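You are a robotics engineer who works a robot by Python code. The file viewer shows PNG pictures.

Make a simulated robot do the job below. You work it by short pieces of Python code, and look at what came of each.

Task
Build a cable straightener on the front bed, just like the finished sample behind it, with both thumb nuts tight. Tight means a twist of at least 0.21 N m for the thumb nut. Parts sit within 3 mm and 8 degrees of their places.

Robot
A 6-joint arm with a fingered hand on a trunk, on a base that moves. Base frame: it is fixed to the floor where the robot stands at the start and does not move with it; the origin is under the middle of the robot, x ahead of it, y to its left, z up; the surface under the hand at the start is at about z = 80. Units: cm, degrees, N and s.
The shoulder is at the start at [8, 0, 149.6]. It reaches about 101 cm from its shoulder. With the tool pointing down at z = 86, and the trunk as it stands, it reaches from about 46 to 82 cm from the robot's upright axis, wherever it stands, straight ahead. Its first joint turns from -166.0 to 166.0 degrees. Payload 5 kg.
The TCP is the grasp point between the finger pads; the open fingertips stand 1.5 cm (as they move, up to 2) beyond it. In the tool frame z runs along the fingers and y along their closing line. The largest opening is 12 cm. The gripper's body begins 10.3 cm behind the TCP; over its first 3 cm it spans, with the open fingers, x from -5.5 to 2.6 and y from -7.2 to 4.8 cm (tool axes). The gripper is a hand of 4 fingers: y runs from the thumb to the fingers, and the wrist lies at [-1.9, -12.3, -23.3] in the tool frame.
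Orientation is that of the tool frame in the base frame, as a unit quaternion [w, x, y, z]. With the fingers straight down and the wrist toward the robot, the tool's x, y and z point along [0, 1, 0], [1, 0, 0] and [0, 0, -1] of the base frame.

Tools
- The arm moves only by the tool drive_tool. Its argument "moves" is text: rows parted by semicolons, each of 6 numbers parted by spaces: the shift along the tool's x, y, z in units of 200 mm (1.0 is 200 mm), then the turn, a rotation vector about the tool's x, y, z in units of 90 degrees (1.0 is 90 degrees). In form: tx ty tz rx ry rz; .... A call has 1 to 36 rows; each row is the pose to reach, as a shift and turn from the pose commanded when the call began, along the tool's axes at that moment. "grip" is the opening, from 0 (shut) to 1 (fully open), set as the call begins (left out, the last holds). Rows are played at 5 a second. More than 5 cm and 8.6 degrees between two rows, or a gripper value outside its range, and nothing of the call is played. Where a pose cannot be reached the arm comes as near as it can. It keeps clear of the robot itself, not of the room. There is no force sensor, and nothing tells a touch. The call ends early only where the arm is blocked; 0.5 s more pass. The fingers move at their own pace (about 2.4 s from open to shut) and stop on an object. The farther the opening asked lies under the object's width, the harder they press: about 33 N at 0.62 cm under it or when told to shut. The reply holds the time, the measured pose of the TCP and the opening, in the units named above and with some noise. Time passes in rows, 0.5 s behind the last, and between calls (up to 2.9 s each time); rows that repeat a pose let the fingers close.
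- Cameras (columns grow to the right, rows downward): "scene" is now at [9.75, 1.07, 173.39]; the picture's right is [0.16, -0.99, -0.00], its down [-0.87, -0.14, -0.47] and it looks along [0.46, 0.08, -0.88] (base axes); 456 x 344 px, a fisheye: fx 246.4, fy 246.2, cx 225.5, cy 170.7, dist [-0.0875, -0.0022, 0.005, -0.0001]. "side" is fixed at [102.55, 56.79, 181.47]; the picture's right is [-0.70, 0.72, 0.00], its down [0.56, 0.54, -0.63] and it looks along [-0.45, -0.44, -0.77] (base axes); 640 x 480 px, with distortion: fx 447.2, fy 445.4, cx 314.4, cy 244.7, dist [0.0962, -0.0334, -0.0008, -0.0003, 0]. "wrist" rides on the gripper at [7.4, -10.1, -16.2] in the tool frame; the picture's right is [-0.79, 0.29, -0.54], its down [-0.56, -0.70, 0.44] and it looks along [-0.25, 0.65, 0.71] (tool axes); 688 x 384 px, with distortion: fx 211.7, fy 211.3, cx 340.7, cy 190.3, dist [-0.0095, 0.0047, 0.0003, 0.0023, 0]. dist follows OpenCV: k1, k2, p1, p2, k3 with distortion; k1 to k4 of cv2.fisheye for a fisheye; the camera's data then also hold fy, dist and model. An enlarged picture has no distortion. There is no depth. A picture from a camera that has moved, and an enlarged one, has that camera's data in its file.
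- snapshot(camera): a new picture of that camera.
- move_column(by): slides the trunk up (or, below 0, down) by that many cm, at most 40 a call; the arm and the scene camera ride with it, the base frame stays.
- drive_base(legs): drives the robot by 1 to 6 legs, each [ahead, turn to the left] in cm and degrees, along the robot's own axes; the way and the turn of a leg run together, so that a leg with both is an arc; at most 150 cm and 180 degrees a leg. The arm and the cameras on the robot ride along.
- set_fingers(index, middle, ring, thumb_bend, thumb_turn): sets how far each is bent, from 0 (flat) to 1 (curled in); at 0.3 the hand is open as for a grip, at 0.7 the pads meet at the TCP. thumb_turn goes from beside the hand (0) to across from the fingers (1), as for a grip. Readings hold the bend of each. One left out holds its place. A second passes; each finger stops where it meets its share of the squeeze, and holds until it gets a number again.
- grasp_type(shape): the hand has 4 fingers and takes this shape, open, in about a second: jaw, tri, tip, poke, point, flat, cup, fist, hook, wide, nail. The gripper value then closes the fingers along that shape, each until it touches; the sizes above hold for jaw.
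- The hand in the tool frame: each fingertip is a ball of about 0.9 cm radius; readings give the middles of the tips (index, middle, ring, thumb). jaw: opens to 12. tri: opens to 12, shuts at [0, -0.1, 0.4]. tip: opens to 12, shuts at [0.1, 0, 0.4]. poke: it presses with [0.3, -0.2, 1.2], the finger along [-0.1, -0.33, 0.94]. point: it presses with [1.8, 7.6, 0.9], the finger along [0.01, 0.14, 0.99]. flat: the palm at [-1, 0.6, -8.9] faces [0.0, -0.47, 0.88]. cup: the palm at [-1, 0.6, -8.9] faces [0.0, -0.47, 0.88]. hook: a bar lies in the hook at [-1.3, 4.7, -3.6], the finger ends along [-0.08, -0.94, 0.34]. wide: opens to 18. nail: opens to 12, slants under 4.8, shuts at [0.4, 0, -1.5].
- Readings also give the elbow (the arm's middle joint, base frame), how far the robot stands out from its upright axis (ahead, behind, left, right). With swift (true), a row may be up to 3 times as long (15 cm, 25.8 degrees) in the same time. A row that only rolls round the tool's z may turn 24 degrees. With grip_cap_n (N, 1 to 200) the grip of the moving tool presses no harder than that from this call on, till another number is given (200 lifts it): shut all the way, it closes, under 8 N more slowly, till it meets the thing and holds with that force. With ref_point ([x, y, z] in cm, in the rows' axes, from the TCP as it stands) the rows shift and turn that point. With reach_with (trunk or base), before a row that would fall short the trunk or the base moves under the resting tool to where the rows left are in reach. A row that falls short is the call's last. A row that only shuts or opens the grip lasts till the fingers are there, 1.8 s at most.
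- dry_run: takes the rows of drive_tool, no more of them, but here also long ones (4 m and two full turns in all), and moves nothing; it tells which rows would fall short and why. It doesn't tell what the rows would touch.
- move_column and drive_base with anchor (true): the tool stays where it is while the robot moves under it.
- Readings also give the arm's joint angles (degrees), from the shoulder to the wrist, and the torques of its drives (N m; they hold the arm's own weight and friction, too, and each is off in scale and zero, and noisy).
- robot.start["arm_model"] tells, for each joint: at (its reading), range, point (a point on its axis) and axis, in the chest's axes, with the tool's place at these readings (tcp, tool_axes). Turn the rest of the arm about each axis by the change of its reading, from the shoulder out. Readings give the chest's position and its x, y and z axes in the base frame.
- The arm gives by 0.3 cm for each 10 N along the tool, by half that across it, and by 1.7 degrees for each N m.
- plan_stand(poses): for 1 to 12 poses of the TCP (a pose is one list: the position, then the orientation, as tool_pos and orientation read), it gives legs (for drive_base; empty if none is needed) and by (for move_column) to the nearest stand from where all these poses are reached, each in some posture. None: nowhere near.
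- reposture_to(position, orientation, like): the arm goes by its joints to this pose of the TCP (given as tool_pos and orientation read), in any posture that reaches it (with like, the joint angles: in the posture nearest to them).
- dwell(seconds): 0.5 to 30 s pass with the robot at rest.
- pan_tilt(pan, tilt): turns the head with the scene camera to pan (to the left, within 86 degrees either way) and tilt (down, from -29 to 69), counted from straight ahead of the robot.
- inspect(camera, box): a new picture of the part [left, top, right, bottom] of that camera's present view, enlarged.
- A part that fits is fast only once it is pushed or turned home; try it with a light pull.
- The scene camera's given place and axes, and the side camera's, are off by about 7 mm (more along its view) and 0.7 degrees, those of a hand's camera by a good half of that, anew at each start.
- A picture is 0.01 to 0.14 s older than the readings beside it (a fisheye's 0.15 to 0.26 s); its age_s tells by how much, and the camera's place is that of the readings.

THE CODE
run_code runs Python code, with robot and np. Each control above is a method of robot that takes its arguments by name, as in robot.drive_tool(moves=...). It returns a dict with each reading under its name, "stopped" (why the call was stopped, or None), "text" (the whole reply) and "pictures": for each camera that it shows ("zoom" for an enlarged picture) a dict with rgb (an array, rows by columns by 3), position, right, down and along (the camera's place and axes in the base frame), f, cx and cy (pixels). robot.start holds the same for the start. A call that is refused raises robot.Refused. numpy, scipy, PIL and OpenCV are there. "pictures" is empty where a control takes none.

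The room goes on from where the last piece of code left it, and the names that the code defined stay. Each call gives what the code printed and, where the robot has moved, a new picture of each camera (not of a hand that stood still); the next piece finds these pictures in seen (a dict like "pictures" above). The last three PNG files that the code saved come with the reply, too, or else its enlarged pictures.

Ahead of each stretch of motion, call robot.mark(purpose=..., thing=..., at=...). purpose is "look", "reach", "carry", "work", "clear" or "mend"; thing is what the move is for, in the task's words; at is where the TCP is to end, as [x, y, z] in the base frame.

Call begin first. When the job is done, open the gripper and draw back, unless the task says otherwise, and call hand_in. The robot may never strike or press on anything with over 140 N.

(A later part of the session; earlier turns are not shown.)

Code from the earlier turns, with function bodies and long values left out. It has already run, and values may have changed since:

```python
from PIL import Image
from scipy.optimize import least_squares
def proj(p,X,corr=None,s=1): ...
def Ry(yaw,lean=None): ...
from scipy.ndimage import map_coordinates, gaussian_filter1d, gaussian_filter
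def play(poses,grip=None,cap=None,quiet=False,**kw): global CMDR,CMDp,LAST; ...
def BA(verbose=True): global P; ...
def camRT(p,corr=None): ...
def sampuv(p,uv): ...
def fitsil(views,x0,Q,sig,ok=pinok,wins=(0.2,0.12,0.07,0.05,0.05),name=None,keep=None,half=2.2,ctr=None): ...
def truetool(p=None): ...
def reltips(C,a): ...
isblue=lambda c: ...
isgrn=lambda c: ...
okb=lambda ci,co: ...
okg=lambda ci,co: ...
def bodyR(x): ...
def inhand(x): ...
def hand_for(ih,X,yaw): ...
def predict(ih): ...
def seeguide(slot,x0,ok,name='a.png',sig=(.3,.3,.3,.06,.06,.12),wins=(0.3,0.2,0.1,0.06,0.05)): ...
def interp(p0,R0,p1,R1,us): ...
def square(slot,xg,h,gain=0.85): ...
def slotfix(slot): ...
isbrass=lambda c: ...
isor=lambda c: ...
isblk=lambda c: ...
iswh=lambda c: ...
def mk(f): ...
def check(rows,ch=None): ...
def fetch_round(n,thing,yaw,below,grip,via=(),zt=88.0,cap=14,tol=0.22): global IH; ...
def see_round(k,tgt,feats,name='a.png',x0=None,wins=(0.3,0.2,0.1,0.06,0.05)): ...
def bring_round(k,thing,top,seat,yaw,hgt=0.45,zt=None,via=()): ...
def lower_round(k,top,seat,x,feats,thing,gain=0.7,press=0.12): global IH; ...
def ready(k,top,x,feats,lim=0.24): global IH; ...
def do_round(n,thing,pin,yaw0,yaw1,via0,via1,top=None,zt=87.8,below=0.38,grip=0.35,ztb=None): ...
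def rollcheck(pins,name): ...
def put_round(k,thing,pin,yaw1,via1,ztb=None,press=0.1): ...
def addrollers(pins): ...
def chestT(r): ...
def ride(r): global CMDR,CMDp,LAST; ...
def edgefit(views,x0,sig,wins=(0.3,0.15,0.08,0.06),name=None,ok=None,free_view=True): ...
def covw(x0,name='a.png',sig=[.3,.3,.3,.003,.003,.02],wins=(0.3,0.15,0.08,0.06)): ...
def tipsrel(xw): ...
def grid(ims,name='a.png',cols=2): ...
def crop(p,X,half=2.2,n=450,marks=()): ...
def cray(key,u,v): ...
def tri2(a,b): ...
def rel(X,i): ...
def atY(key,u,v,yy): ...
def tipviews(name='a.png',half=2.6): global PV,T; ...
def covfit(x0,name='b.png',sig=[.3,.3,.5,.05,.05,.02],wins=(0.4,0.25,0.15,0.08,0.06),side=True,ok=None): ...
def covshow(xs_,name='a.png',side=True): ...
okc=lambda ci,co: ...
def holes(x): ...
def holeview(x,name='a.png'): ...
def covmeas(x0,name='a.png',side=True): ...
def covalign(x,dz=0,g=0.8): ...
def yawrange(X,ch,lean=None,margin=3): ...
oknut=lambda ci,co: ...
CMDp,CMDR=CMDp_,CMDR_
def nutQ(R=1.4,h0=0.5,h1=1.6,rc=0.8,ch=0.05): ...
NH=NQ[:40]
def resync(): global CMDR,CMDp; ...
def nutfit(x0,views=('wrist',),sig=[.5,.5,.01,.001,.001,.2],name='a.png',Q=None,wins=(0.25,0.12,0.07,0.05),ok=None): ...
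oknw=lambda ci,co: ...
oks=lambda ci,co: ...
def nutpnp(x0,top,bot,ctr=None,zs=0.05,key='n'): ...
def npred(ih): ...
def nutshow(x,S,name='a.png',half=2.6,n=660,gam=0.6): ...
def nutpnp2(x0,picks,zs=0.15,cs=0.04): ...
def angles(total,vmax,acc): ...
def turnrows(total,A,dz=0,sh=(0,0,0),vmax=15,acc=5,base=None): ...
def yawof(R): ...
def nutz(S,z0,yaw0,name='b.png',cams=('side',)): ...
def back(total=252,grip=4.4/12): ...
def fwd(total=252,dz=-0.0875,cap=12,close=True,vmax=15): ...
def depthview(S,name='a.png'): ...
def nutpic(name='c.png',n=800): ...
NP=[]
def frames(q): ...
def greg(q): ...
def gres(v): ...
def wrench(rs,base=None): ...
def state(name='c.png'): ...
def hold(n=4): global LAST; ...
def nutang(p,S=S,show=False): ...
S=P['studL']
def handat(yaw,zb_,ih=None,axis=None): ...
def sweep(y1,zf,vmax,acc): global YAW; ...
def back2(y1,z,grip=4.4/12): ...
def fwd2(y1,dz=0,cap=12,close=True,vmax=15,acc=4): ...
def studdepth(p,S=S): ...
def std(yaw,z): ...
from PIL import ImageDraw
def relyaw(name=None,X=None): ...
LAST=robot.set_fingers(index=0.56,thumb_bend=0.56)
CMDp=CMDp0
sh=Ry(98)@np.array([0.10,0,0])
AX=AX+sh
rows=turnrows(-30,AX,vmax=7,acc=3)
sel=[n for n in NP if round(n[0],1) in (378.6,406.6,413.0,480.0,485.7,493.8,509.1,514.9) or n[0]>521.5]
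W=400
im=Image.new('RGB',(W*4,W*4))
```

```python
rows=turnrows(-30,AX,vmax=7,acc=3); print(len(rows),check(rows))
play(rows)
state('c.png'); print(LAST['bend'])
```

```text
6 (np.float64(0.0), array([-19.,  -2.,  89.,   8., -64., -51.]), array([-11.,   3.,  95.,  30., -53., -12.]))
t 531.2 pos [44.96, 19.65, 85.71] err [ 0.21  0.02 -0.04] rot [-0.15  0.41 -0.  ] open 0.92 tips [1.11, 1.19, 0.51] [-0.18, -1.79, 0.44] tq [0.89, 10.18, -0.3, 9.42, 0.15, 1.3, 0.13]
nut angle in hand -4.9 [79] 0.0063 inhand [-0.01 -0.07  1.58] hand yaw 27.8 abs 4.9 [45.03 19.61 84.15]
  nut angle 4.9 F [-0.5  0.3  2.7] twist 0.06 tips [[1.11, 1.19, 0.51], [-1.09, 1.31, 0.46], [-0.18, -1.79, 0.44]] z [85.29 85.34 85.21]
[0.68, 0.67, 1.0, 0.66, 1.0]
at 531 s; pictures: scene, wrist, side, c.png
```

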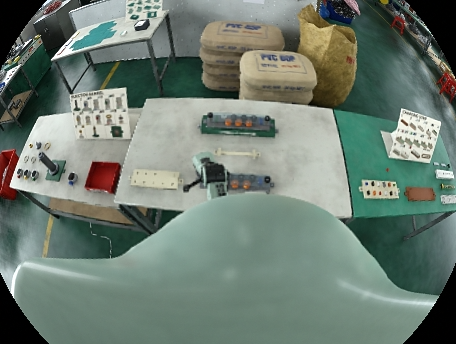

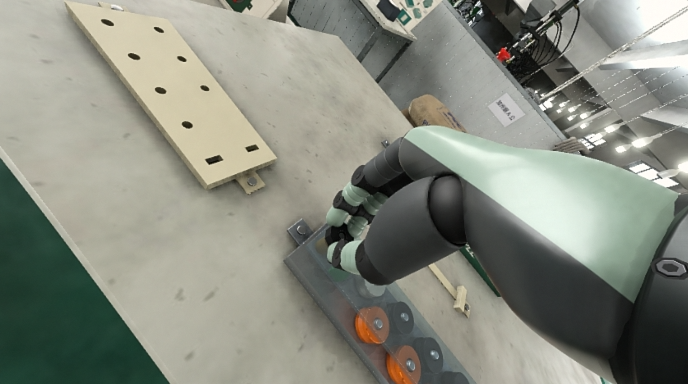

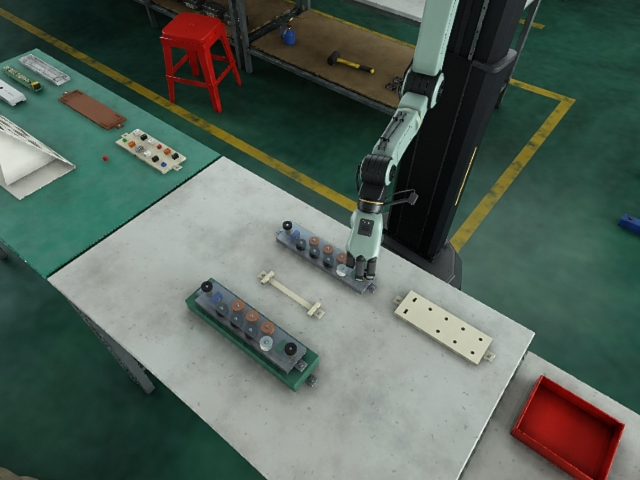

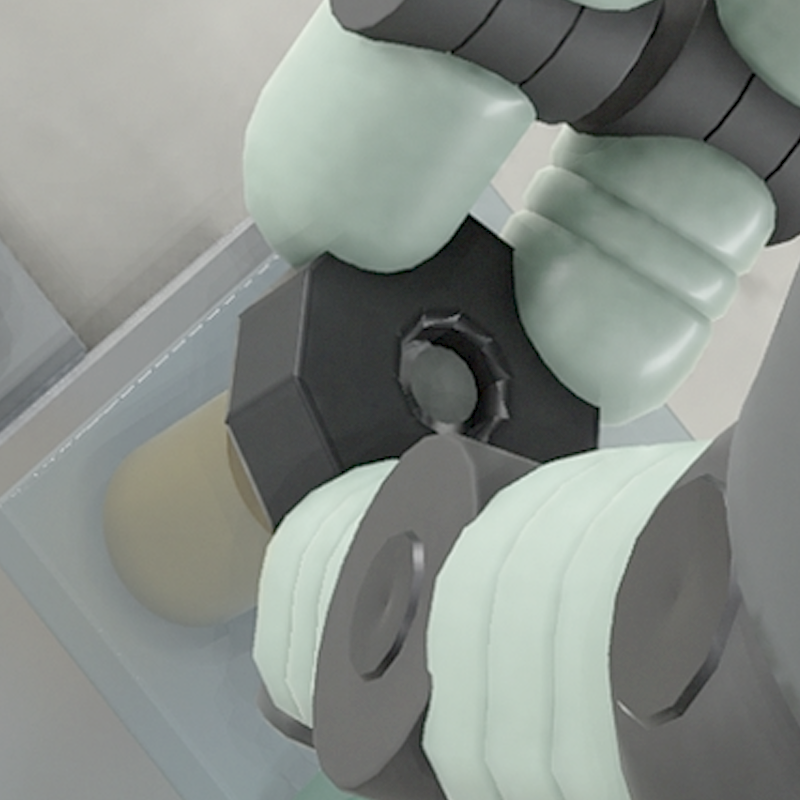

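```python
rows=turnrows(-11,AX,vmax=5,acc=3); print(len(rows),check(rows))
play(rows)
state('c.png'); print(LAST['bend'])
```

```text
4 (np.float64(0.0), array([-23.,  -3.,  95.,  -5., -53.,  -8.]), array([-19.,  -2.,  95.,   5., -52.,   7.]))
t 532.5 pos [44.88, 19.6, 85.85] err [ 0.13 -0.05  0.1 ] rot [ 0.02  0.5  -0.07] open 0.97 tips [1.23, 1.37, 0.46] [-0.13, -1.82, 0.38] tq [1.72, 8.48, -0.7, 9.16, -0.26, 0.93, 0.11]
nut angle in hand -8.7 [78] 0.0083 inhand [ 0.01 -0.08  1.55] hand yaw 16.9 abs -9.9 [44.96 19.69 84.15]
  nut angle -9.9 F [-1.4 -1.4  2.3] twist 0.12 tips [[1.23, 1.37, 0.46], [-1.25, 1.51, 0.46], [-0.13, -1.82, 0.38]] z [85.32 85.31 85.23]
[0.66, 0.66, 0.97, 0.66, 1.0]
at 533 s; pictures: scene, wrist, side, c.png
```

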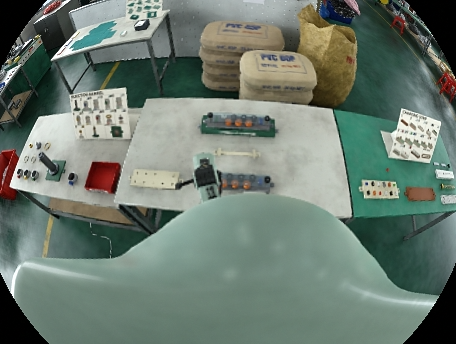

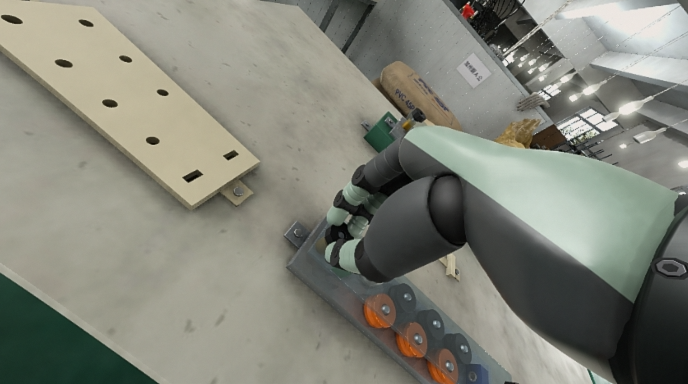

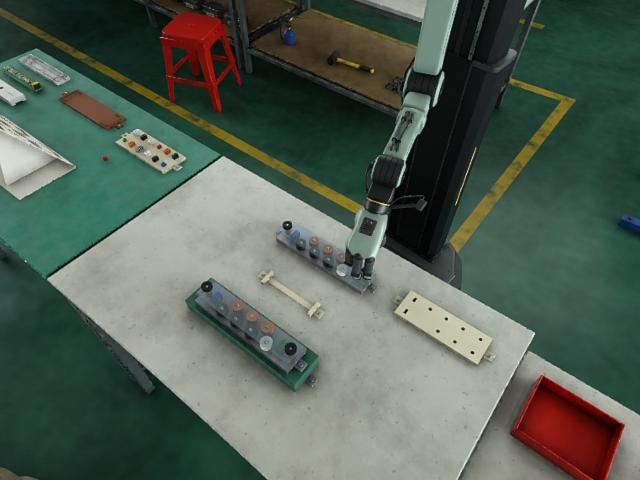

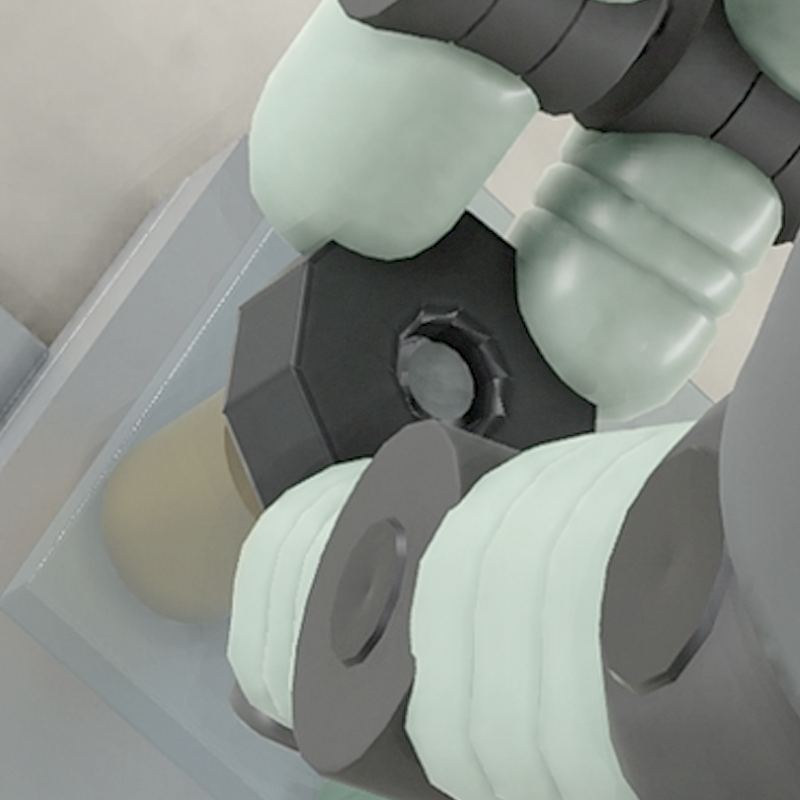

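```python
rows=turnrows(-52,AX,dz=-0.02,vmax=8,acc=3); print(len(rows),check(rows))
play(rows)
state('c.png'); print(LAST['bend'])
```

```text
9 (np.float64(0.0), array([-38.,  -3.,  85., -39., -80.,  12.]), array([-24.,   6.,  95.,  -8., -53.,  76.]))
t 534.8 pos [44.75, 19.4, 85.76] err [-0.06 -0.33  0.03] rot [-0.12  0.18 -0.24] open 0.84 tips [1.23, 1.64, 0.59] [-0.18, -1.58, 0.37] tq [-1.09, 13.07, -0.45, 9.08, -0.56, 1.31, 0.13]
nut angle in hand 7.0 [87] 0.0027 inhand [0.24 0.01 1.64] hand yaw -35.3 abs -10.3 [45.02 19.57 84.16]
  nut angle -10.3 F [ 2.8 -0.9  2.7] twist -0.13 tips [[1.23, 1.64, 0.59], [-1.23, 0.93, 0.36], [-0.18, -1.58, 0.37]] z [85.29 85.49 85.35]
[0.64, 0.69, 1.0, 0.66, 1.0]
at 535 s; pictures: scene, wrist, side, c.png
```

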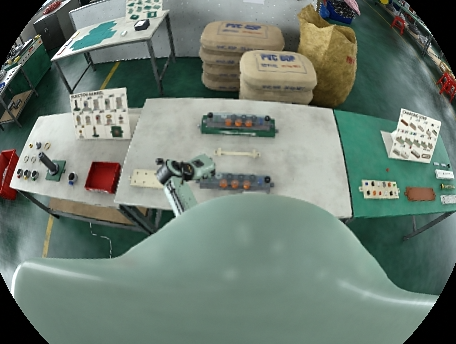

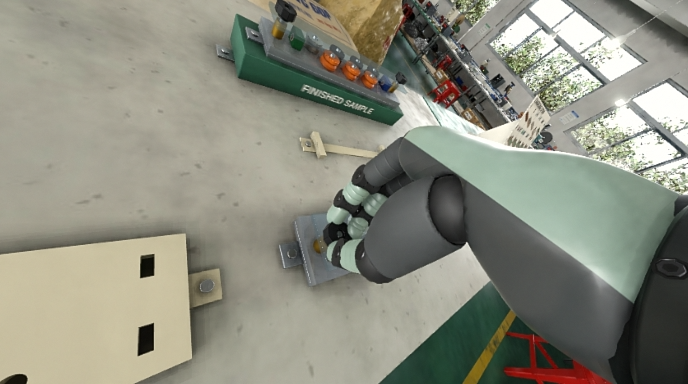

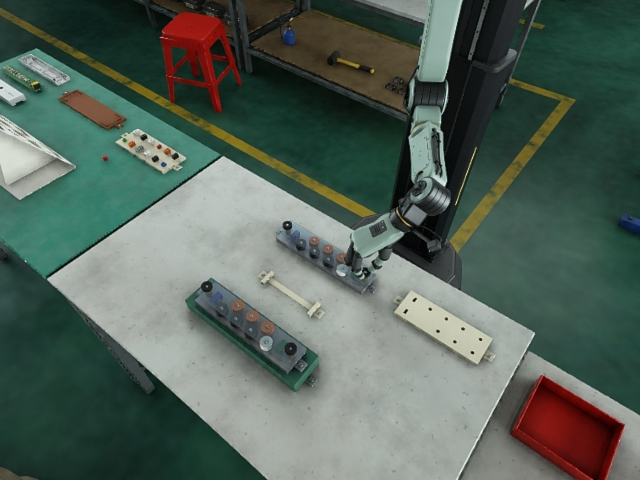

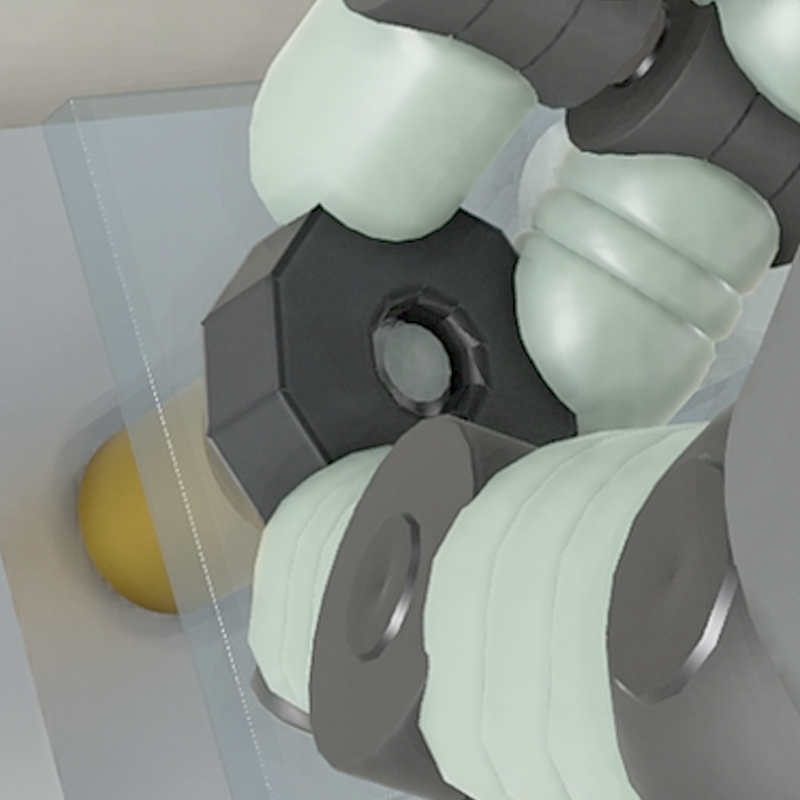

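```python
ang=np.linspace(0,2*np.pi,48,endpoint=False)
def studdepth(p,Sx,name=None):
    t_,R_=truetool(p); hy=yawof(R_); best=None
    for dx in (np.zeros(3),R_@[0.15,0,0],R_@[-0.15,0,0]):
      for d in (-12,0,12):
        X=np.array([Sx[0],Sx[1],84.15])+dx
        x,sd,nn,e=fitsil([p],[*X,0,0,np.radians(d)],NH,[.3,.3,.002,.001,.001,.3],ok=oknw,wins=(0.25,0.12,0.07,0.05))
        sc=e*100/max(nn[0],1)**2
        if best is None or sc<best[0]: best=(sc,x,nn,e)
    x=best[1]; C=camRT(p)[1]; top=x[:3]+[0,0,1.5]; v=top-C; h=v[:2]/np.linalg.norm(v[:2]); tn=np.linalg.norm(v[:2])/-v[2]
    # stud's top as a disc in the plane 0.2 under the nut's top: far-side edge against the dark bore
    c=top+[0,0,-0.2]; r0=0.27; res=[]
    for it in range(4):
        E=[]
        for a in ang:
            u=np.array([np.cos(a),np.sin(a),0]); rr=np.linspace(r0-0.09,r0+0.09,37); uv=proj(p,c+rr[:,None]*u); g=gaussian_filter1d(sampuv(p,uv).mean(-1),2)
            dg=np.diff(g); j=np.argmin(dg)
            if 2<j<33 and g[:max(1,j-3)].mean()-g[j+4:j+9].mean()>12 and g[j+4:j+9].mean()<0.6*g[:max(1,j-3)].mean(): E.append((c+(rr[j]+0.0025)*u)[:2])
        E=np.array(E)
        if len(E)<10: return None
        s=least_squares(lambda q:np.r_[np.linalg.norm(E-q[:2],axis=1)-q[2],(q[2]-R0S)*WS],[*c[:2],r0],loss='cauchy',f_scale=0.01); c=np.array([*s.x[:2],c[2]]); r0=s.x[2]
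    d=c[:2]-top[:2]; dep=0.2-(d@h)/tn
    return dep,d@[-h[1],h[0]],r0,len(E),best[2][0],best[3],np.degrees(x[5]),hy
R0S=0.27; WS=0.01
for n in NP:
    Sx=P['studR'] if n[0]<420 else P['studL']
    try: o=studdepth(n[2],Sx)
    except Exception as e: o=str(e)
    print(n[0],None if o is None else (o if isinstance(o,str) else np.round(o,3).tolist()))
```

```text
378.6 [0.235, 0.012, 0.316, 47.0, 97.0, 0.002, -2.375, -45.574]
379.8 [0.197, 0.007, 0.296, 44.0, 94.0, 0.004, 13.409, -72.189]
381.2 None
390.6 [0.203, 0.008, 0.294, 41.0, 135.0, 0.005, 6.335, 29.618]
395.7 [0.193, 0.008, 0.294, 40.0, 116.0, 0.003, -2.307, 4.702]
397.2 [0.192, 0.005, 0.296, 40.0, 107.0, 0.004, -3.593, -15.34]
398.7 [0.19, 0.008, 0.297, 40.0, 93.0, 0.007, -5.48, -15.275]
399.4 [0.202, 0.014, 0.296, 39.0, 97.0, 0.004, -5.216, -15.453]
400.7 [0.221, 0.011, 0.316, 44.0, 100.0, 0.003, -18.387, -40.14]
402.1 [0.18, -0.001, 0.298, 44.0, 90.0, 0.006, 21.934, -67.592]
403.1 [0.183, -0.002, 0.297, 42.0, 95.0, 0.006, 21.276, -68.373]
404.2 [0.188, 0.004, 0.296, 48.0, 100.0, 0.005, -15.302, -80.076]
405.2 [0.185, 0.003, 0.296, 47.0, 104.0, 0.004, -15.333, -79.982]
406.6 [0.193, -0.001, 0.295, 44.0, 224.0, 0.005, -14.023, -80.441]
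407.4 [0.211, -0.013, 0.296, 43.0, 157.0, 0.006, 22.901, -80.408]
408.9 [0.192, 0.007, 0.296, 44.0, 88.0, 0.003, 20.276, -110.137]
409.9 [0.178, -0.001, 0.298, 44.0, 85.0, 0.005, 12.371, -126.066]
410.9 [0.184, -0.001, 0.297, 44.0, 83.0, 0.006, 10.089, -125.896]
413.0 [0.218, 0.006, 0.297, 47.0, 212.0, 0.003, 8.56, -126.481]
480.0 [0.245, -0.0, 0.295, 47.0, 97.0, 0.007, -1.793, -120.62]
485.7 [0.246, -0.0, 0.292, 31.0, 185.0, 0.006, -1.337, 145.734]
489.8 [0.2, 0.011, 0.293, 36.0, 90.0, 0.004, -0.544, -0.38]
493.8 [0.199, -0.004, 0.294, 48.0, 199.0, 0.007, -1.449, 131.509]
495.2 [0.183, 0.002, 0.297, 35.0, 100.0, 0.016, -2.986, 131.423]
496.7 [0.189, 0.022, 0.296, 40.0, 134.0, 0.007, 11.309, 101.707]
500.1 [0.188, 0.009, 0.295, 40.0, 110.0, 0.007, 11.625, 101.551]
501.6 [0.196, 0.009, 0.296, 37.0, 120.0, 0.005, -7.316, 71.922]
503.1 [0.186, 0.007, 0.296, 41.0, 121.0, 0.005, 15.512, 44.068]
504.7 None
509.1 [0.186, -0.005, 0.296, 48.0, 210.0, 0.006, -5.261, 123.52]
511.4 [0.185, 0.012, 0.294, 42.0, 86.0, 0.007, 8.293, 123.317]
513.2 [0.189, 0.003, 0.293, 33.0, 84.0, 0.004, 4.822, 99.499]
513.2 [0.19, 0.001, 0.293, 31.0, 83.0, 0.004, 4.764, 99.499]
514.9 [0.2, 0.014, 0.295, 47.0, 193.0, 0.005, 5.019, 99.759]
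515.8 [0.184, 0.012, 0.295, 38.0, 166.0, 0.008, 5.395, 99.792]
517.5 [0.193, 0.012, 0.294, 45.0, 109.0, 0.005, 6.09, 73.942]
519.5 [0.196, 0.015, 0.294, 41.0, 103.0, 0.005, 3.299, 74.265]
521.0 [0.267, 0.047, 0.341, 29.0, 109.0, 0.008, -0.978, 57.486]
522.3 [0.215, 0.015, 0.299, 38.0, 184.0, 0.004, -0.396, 57.555]
524.6 [0.178, -0.001, 0.296, 48.0, 224.0, 0.007, 1.199, 111.737]
526.1 [0.19, 0.003, 0.296, 40.0, 75.0, 0.005, 0.271, 111.592]
527.8 [0.184, 0.019, 0.294, 36.0, 72.0, 0.003, -18.275, 87.58]
529.5 [0.174, 0.005, 0.294, 34.0, 74.0, 0.003, 8.262, 57.512]
531.2 [0.168, 0.027, 0.294, 33.0, 80.0, 0.007, 4.814, 27.824]
532.5 [0.177, 0.04, 0.294, 34.0, 80.0, 0.008, 27.637, 16.866]
534.8 [0.167, 0.012, 0.296, 39.0, 86.0, 0.004, -9.9, -35.326]
at 535 s; pictures: none, as the robot has not moved
```

```python
R0S=0.296; WS=10
def st():
    state('c.png'); o=studdepth(NP[-1][2],S); print('  depth',None if o is None else np.round(o,3).tolist(),LAST['bend'])
sh=Ry(-50)@np.array([0.22,0,0]); sh[2]=0
rows=turnrows(-28,AX,sh=sh,vmax=7,acc=3); print(len(rows),check(rows))
play(rows); AX=AX+sh
st()
```

```text
6 (np.float64(0.0), array([-40.,   7.,  71., -40., -96.,  79.]), array([-38.,  17.,  84., -39., -82., 101.]))
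t 536.5 pos [45.12, 19.83, 85.55] err [ 0.09 -0.05 -0.18] rot [-0.55  0.39 -0.28] open 0.87 tips [1.04, 1.19, 0.54] [-0.12, -1.67, 0.4] tq [1.08, 19.12, -0.94, 9.98, -1.18, 0.65, 0.27]
nut angle in hand 4.8 [59] 0.0036 inhand [-0.14  0.03  1.49] hand yaw -63.2 abs -4.4 [45.03 19.66 84.16]
  nut angle -4.4 F [ 2.5 -0.7  0.1] twist 0.07 tips [[1.04, 1.19, 0.54], [-1.19, 1.34, 0.65], [-0.12, -1.67, 0.4]] z [85.17 85.09 85.14]
  depth [0.172, 0.006, 0.296, 41.0, 52.0, 0.003, -3.823, -63.188] [0.68, 0.66, 0.97, 0.67, 1.0]
at 537 s; pictures: scene, wrist, side, c.png
```

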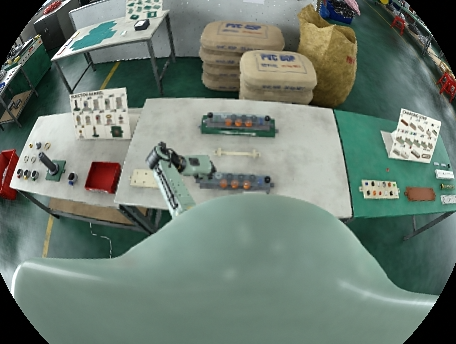

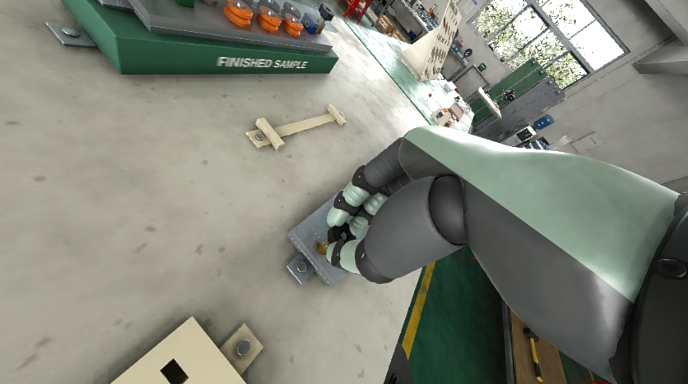

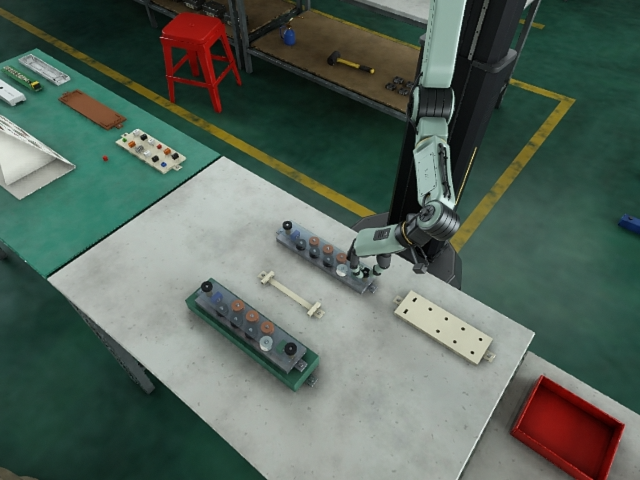

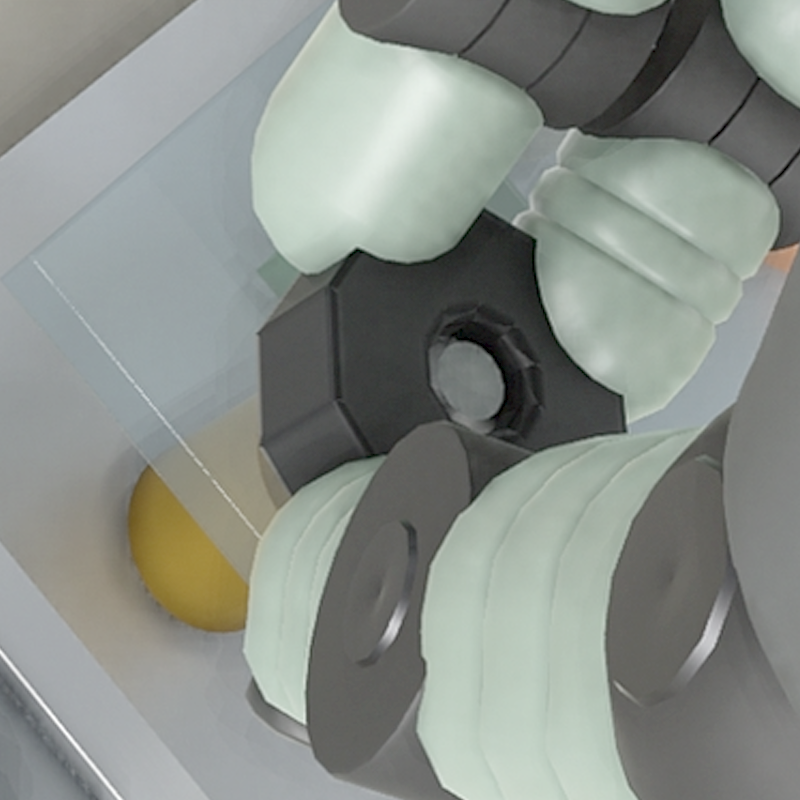

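```python
robot.mark(purpose='mend',thing='left thumb nut',at=[45.1,19.7,86.0])
play([(CMDp+[0,0,0.2],CMDR),(CMDp+[0,0,0.35],CMDR)])
st()
```

```text
t 537.2 pos [45.12, 19.78, 85.78] err [ 0.09 -0.1  -0.3 ] rot [-0.41  0.31 -0.16] open 0.81 tips [1.27, 1.19, 0.52] [-0.06, -1.78, 0.29] tq [0.62, 19.71, -0.93, 10.32, -1.82, 0.26, 0.23]
nut angle in hand 4.8 [51] 0.0017 inhand [-0.09 -0.03  1.57] hand yaw -63.2 abs -4.4 [45.17 19.61 84.14]
  nut angle -4.4 F [ 1.1  0.  -3.8] twist 0.01 tips [[1.27, 1.19, 0.52], [-1.19, 1.34, 0.65], [-0.06, -1.78, 0.29]] z [85.25 85.15 85.32]
  depth [0.182, 0.02, 0.296, 42.0, 53.0, 0.002, -4.626, -63.151] [0.67, 0.65, 0.96, 0.66, 1.0]
at 537 s; pictures: scene, wrist, side, c.png
```

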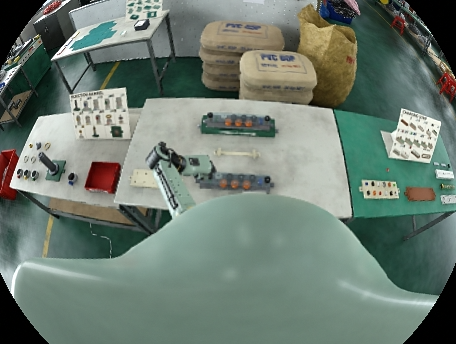

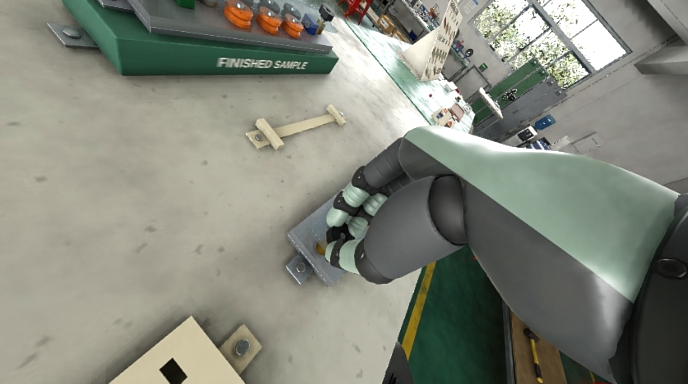

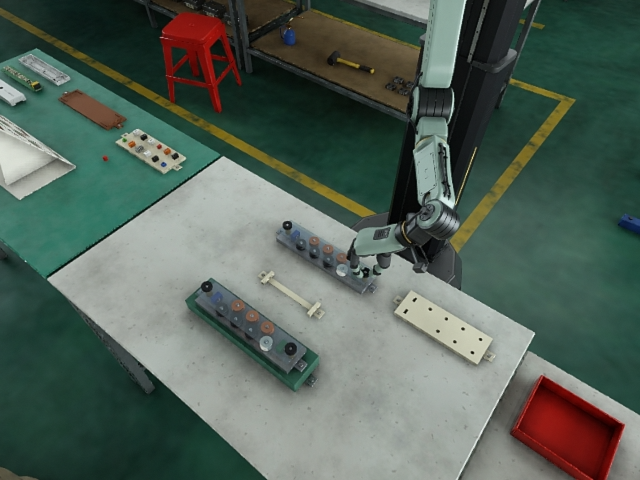

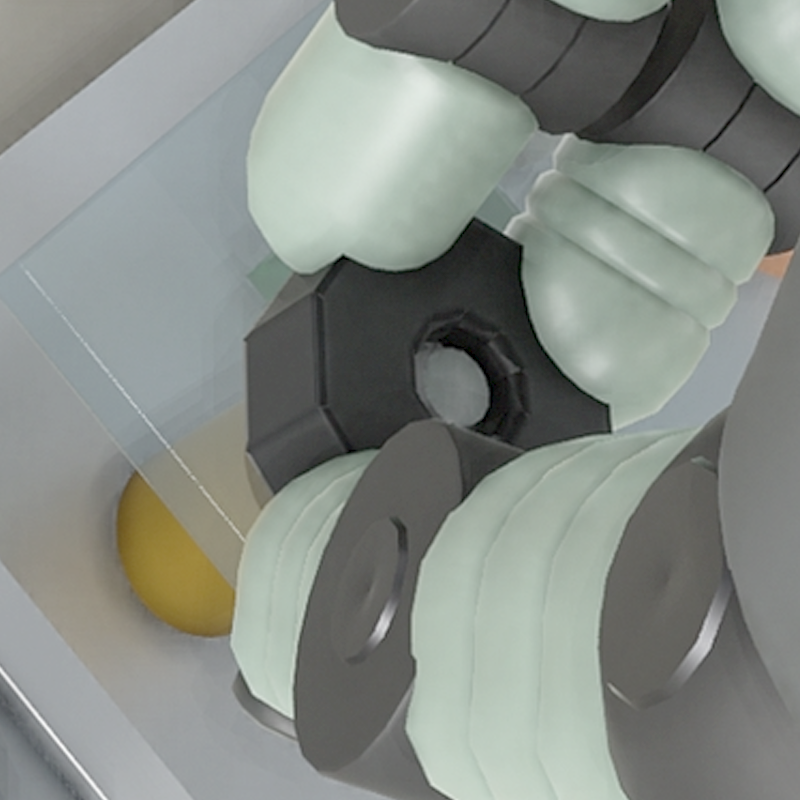

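```python
robot.mark(purpose='work',thing='left thumb nut',at=[45.1,19.7,85.7])
rows=turnrows(-12,AX,dz=-0.25,vmax=5,acc=3); print(len(rows),check(rows))
play(rows)
st()
```

```text
4 (np.float64(0.0), array([ -39.,   17.,   64.,  -39., -102.,  103.]), array([-39.,  21.,  71., -37., -98., 112.]))
t 538.3 pos [45.29, 19.71, 85.82] err [ 0.24 -0.17 -0.01] rot [-0.37 -0.09  0.06] open 0.81 tips [1.11, 1.23, 0.55] [-0.26, -1.81, 0.42] tq [1.0, 20.79, -1.08, 9.02, -1.21, -0.28, 0.21]
nut angle in hand 16.4 [59] 0.0032 inhand [-0.24  0.06  1.78] hand yaw -75.1 abs -4.6 [45.18 19.52 84.16]
  nut angle -4.6 F [ 0.  -1.  -2.2] twist 0.12 tips [[1.11, 1.23, 0.55], [-1.15, 1.46, 0.74], [-0.26, -1.81, 0.42]] z [85.46 85.28 85.4 ]
  depth [0.203, 0.002, 0.326, 47.0, 58.0, 0.002, -4.881, -75.074] [0.68, 0.65, 0.96, 0.66, 1.0]
at 538 s; pictures: scene, wrist, side, c.png
```

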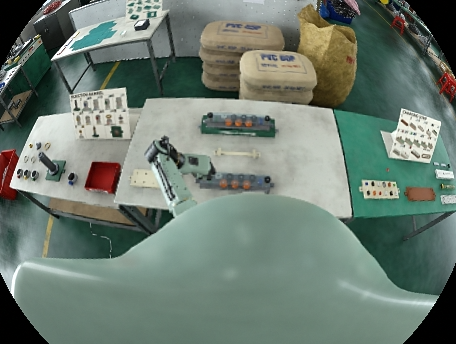

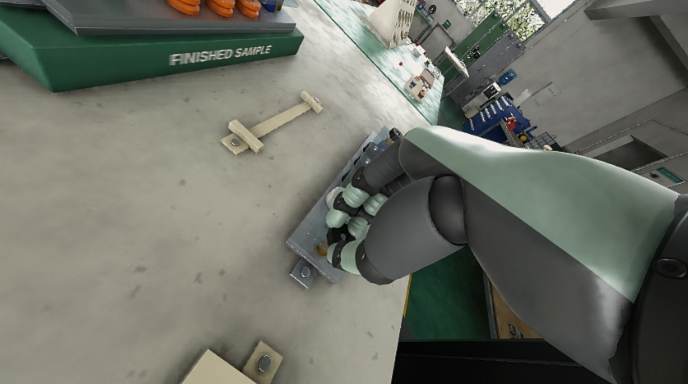

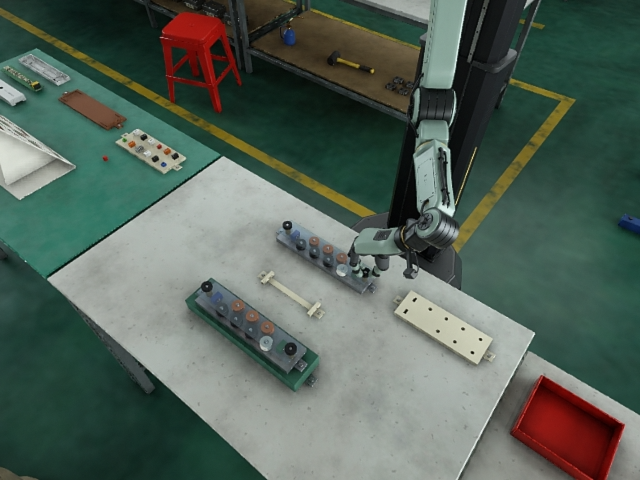

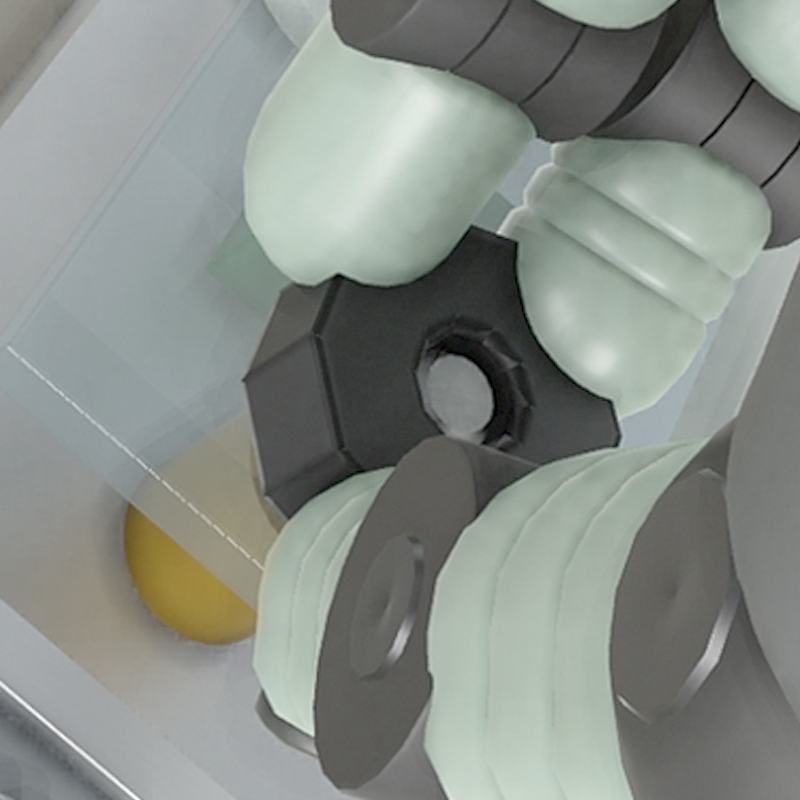

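```python
rows=turnrows(-14,AX,dz=-0.1,vmax=5,acc=3); print(len(rows),check(rows))
play(rows)
st()
```

```text
4 (np.float64(0.0), array([ -39.,   22.,   55.,  -36., -106.,  114.]), array([ -38.,   27.,   62.,  -33., -102.,  124.]))
t 539.6 pos [45.15, 19.75, 85.57] err [ 0.07 -0.12 -0.16] rot [-0.01  0.25 -0.32] open 0.79 tips [1.24, 1.34, 0.64] [0.05, -1.64, 0.4] tq [0.93, 19.58, -1.21, 8.24, -0.75, 0.31, 0.1]
nut angle in hand -5.0 [54] 0.0026 inhand [-0.07  0.11  1.63] hand yaw -89.4 abs -4.4 [45.02 19.5  84.15]
  nut angle -4.4 F [ 1.8 -0.9  4.1] twist -0.06 tips [[1.24, 1.34, 0.64], [-1.27, 1.48, 0.66], [0.05, -1.64, 0.4]] z [85.2  85.2  85.27]
  depth [0.198, 0.003, 0.319, 44.0, 67.0, 0.007, -4.969, -89.383] [0.65, 0.65, 0.96, 0.67, 1.0]
at 540 s; pictures: scene, wrist, side, c.png
```

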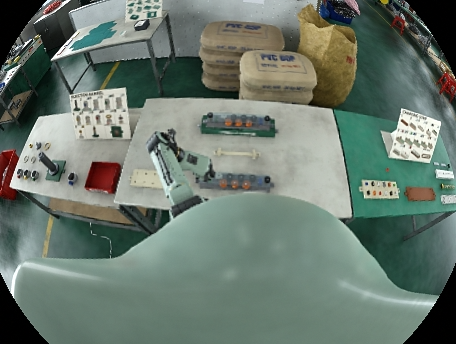

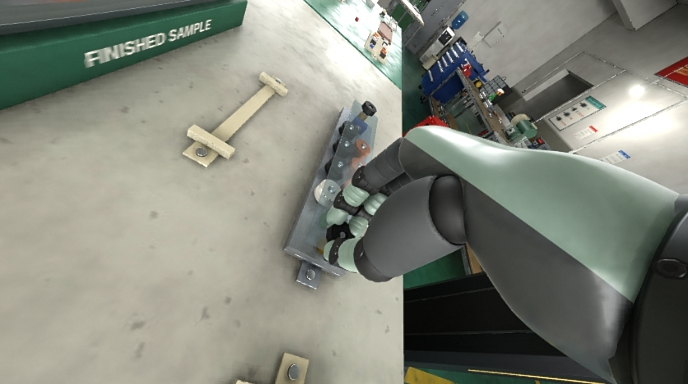

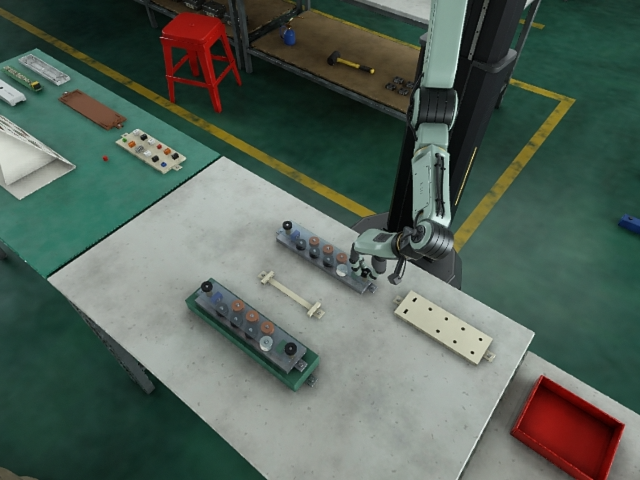

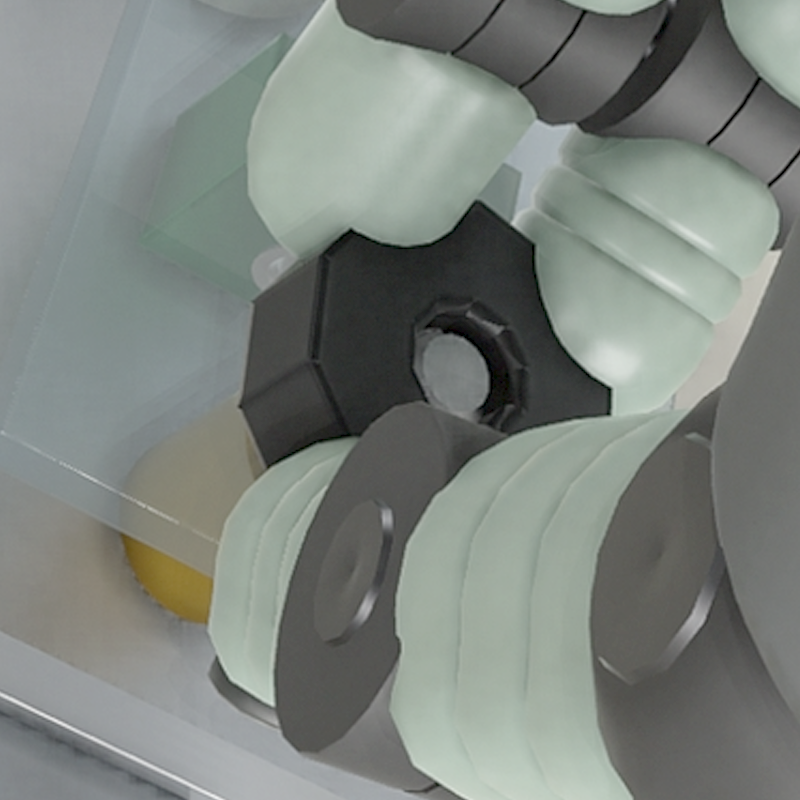

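```python
print(check(turnrows(-32,AX,vmax=5,acc=3)), LAST['text'].split('\n')[10] if False else [l for l in LAST['text'].split('\n') if 'allow' in l])
play([(CMDp,CMDR)],grip=0,cap=19)
st()
```

```text
(np.float64(0.0), array([ -37.,   28.,   25.,  -32., -107.,  127.]), array([ -32.,   43.,   52.,  -17., -105.,  154.])) ["joints allow a turn about the tool's z of: [40.0, -250.0]"]
t 540.6 pos [45.11, 19.8, 85.54] err [ 0.03 -0.07 -0.19] rot [-0.01  0.36 -0.32] open 0.57 tips [1.22, 1.19, 0.51] [-0.02, -1.47, 0.34] tq [2.0, 21.45, -0.97, 8.2, -1.19, 0.43, 0.15]
nut angle in hand 4.5 [50] 0.0049 inhand [-0.01  0.18  1.59] hand yaw -89.3 abs 5.1 [45.06 19.46 84.16]
  nut angle 5.1 F [ 3.2 -0.3  2.7] twist -0.08 tips [[1.22, 1.19, 0.51], [-1.24, 1.21, 0.5], [-0.02, -1.47, 0.34]] z [85.29 85.31 85.31]
  depth [0.168, -0.006, 0.296, 33.0, 57.0, 0.007, 5.555, -89.345] [0.67, 0.67, 1.0, 0.67, 1.0]
at 541 s; pictures: scene, wrist, side, c.png
```

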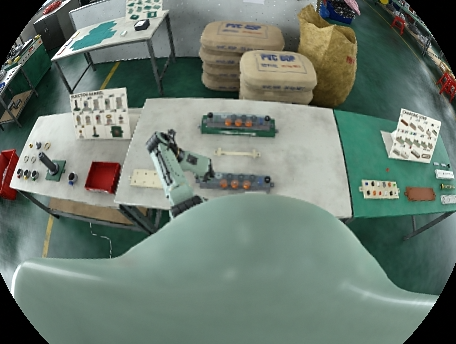

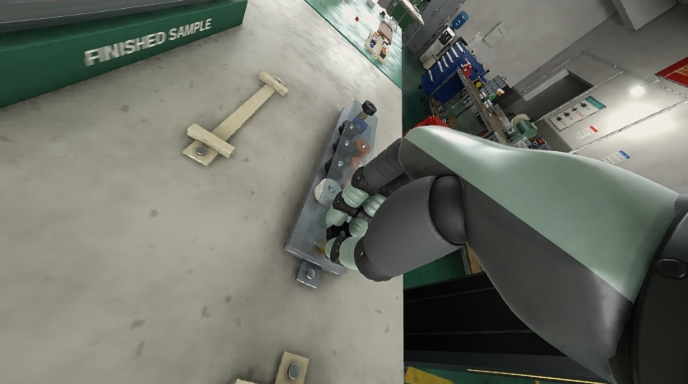

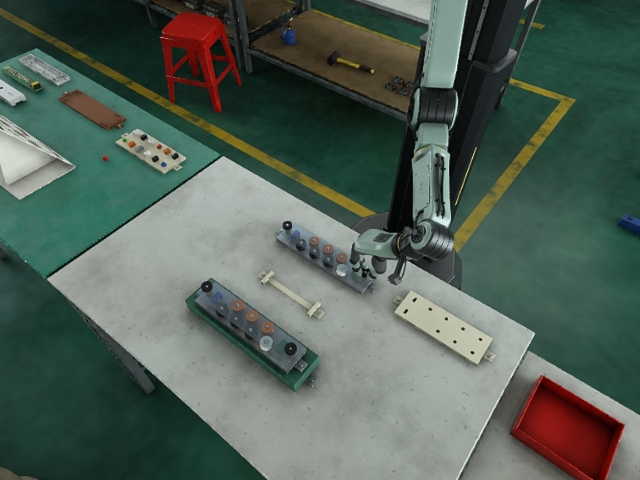

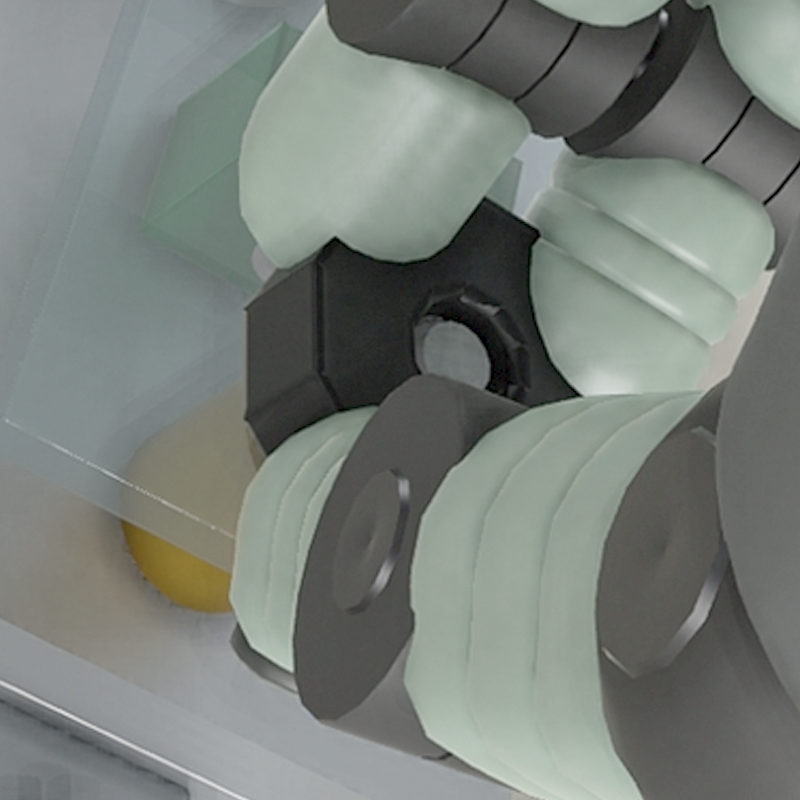

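```python
rows=turnrows(-16,AX,dz=0.06,vmax=5,acc=3); print(len(rows),check(rows))
play(rows)
st()
```

```text
5 (np.float64(0.0), array([ -37.,   28.,   42.,  -32., -108.,  126.]), array([ -35.,   34.,   53.,  -26., -106.,  139.]))
t 542.0 pos [45.25, 19.8, 85.73] err [ 0.14 -0.05 -0.06] rot [-0.48  0.11  0.05] open 0.56 tips [1.23, 0.98, 0.44] [-0.38, -1.37, 0.27] tq [1.55, 23.57, -0.63, 7.97, -1.06, -0.33, 0.27]
nut angle in hand 17.9 [58] 0.003 inhand [0.02 0.05 1.42] hand yaw -104.9 abs 3.0 [45.29 19.67 84.15]
  nut angle 3.0 F [ 1.9 -0.7  0.5] twist 0.11 tips [[1.23, 0.98, 0.44], [-1.08, 1.38, 0.55], [-0.38, -1.37, 0.27]] z [85.18 85.1  85.21]
  depth [0.183, 0.016, 0.295, 46.0, 58.0, 0.003, 2.939, -104.92] [0.69, 0.66, 1.0, 0.67, 1.0]
at 542 s; pictures: scene, wrist, side, c.png
```

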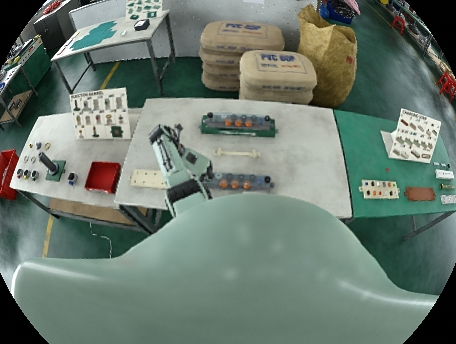

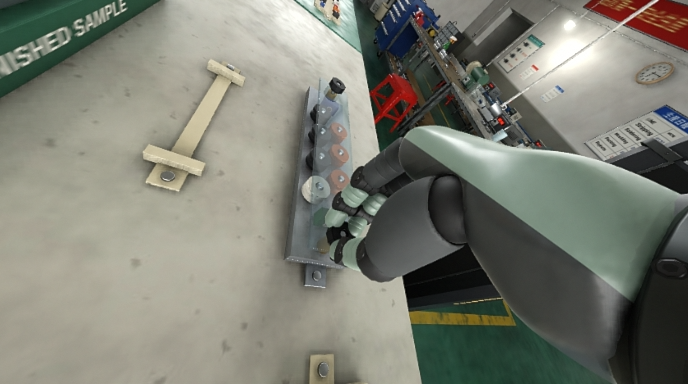

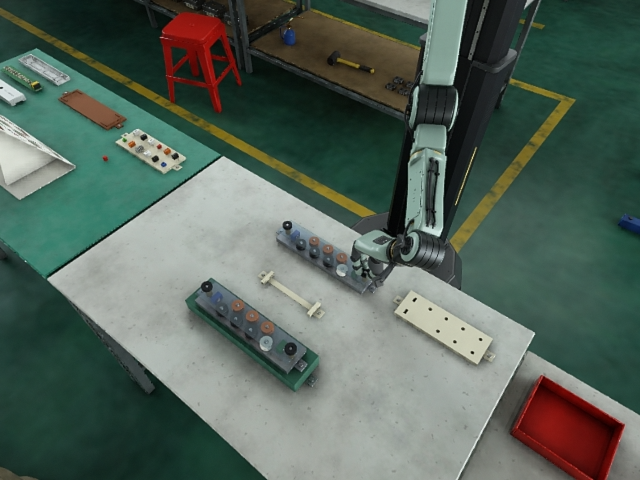

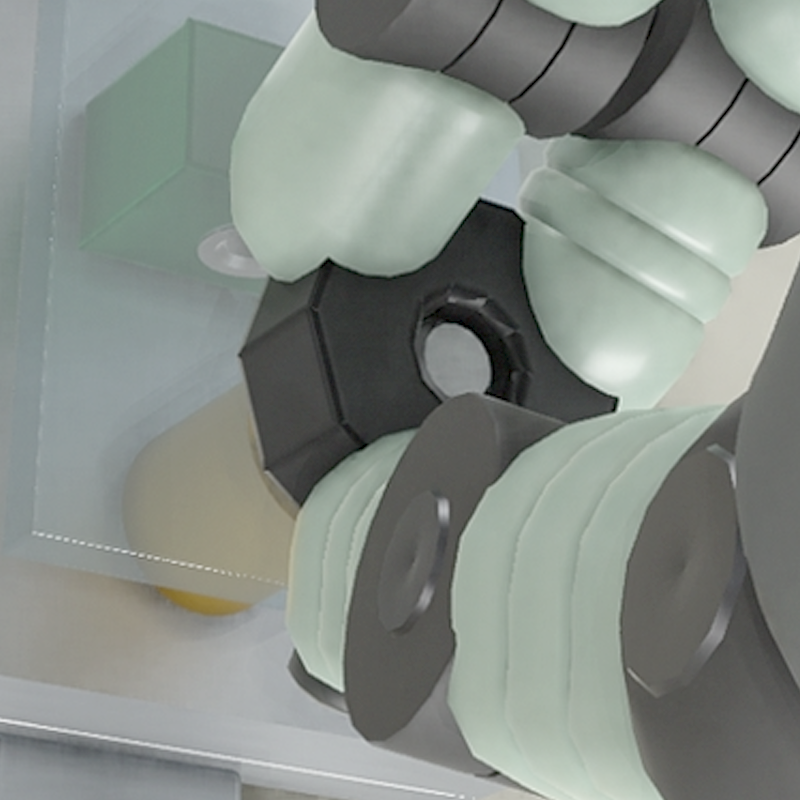

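```python
rows=turnrows(-17,AX,vmax=5,acc=3); print(len(rows),check(rows))
play(rows)
st(); print([l for l in LAST['text'].split('\n') if 'allow' in l or 'joint ang' in l])
```

```text
5 (np.float64(0.0), array([ -35.,   35.,   27.,  -25., -108.,  141.]), array([ -32.,   42.,   41.,  -17., -106.,  155.]))
t 543.2 pos [45.3, 19.74, 85.55] err [ 0.17 -0.09 -0.24] rot [-0.3   0.25  0.28] open 0.52 tips [1.25, 0.88, 0.34] [-0.7, -1.28, 0.39] tq [0.23, 24.7, -1.25, 8.0, -0.27, -1.33, 0.21]
nut angle in hand -5.1 [65] 0.0019 inhand [-0.05  0.09  1.53] hand yaw -122.0 abs -1.1 [45.3  19.6  84.15]
  nut angle -1.1 F [-1.4 -0.3 -1.6] twist 0.16 tips [[1.25, 0.88, 0.34], [-1.13, 1.52, 0.58], [-0.7, -1.28, 0.39]] z [85.39 85.18 85.2 ]
  depth [0.187, -0.003, 0.296, 44.0, 64.0, 0.002, -1.189, -121.961] [0.7, 0.65, 1.0, 0.67, 1.0]
['joint angles: [-31.6, 43.6, 0.0, 24.1, -17.1, -104.5, 155.3]', "joints allow a turn about the tool's z of: [0.0, -280.0]"]
at 543 s; pictures: scene, wrist, side, c.png
```

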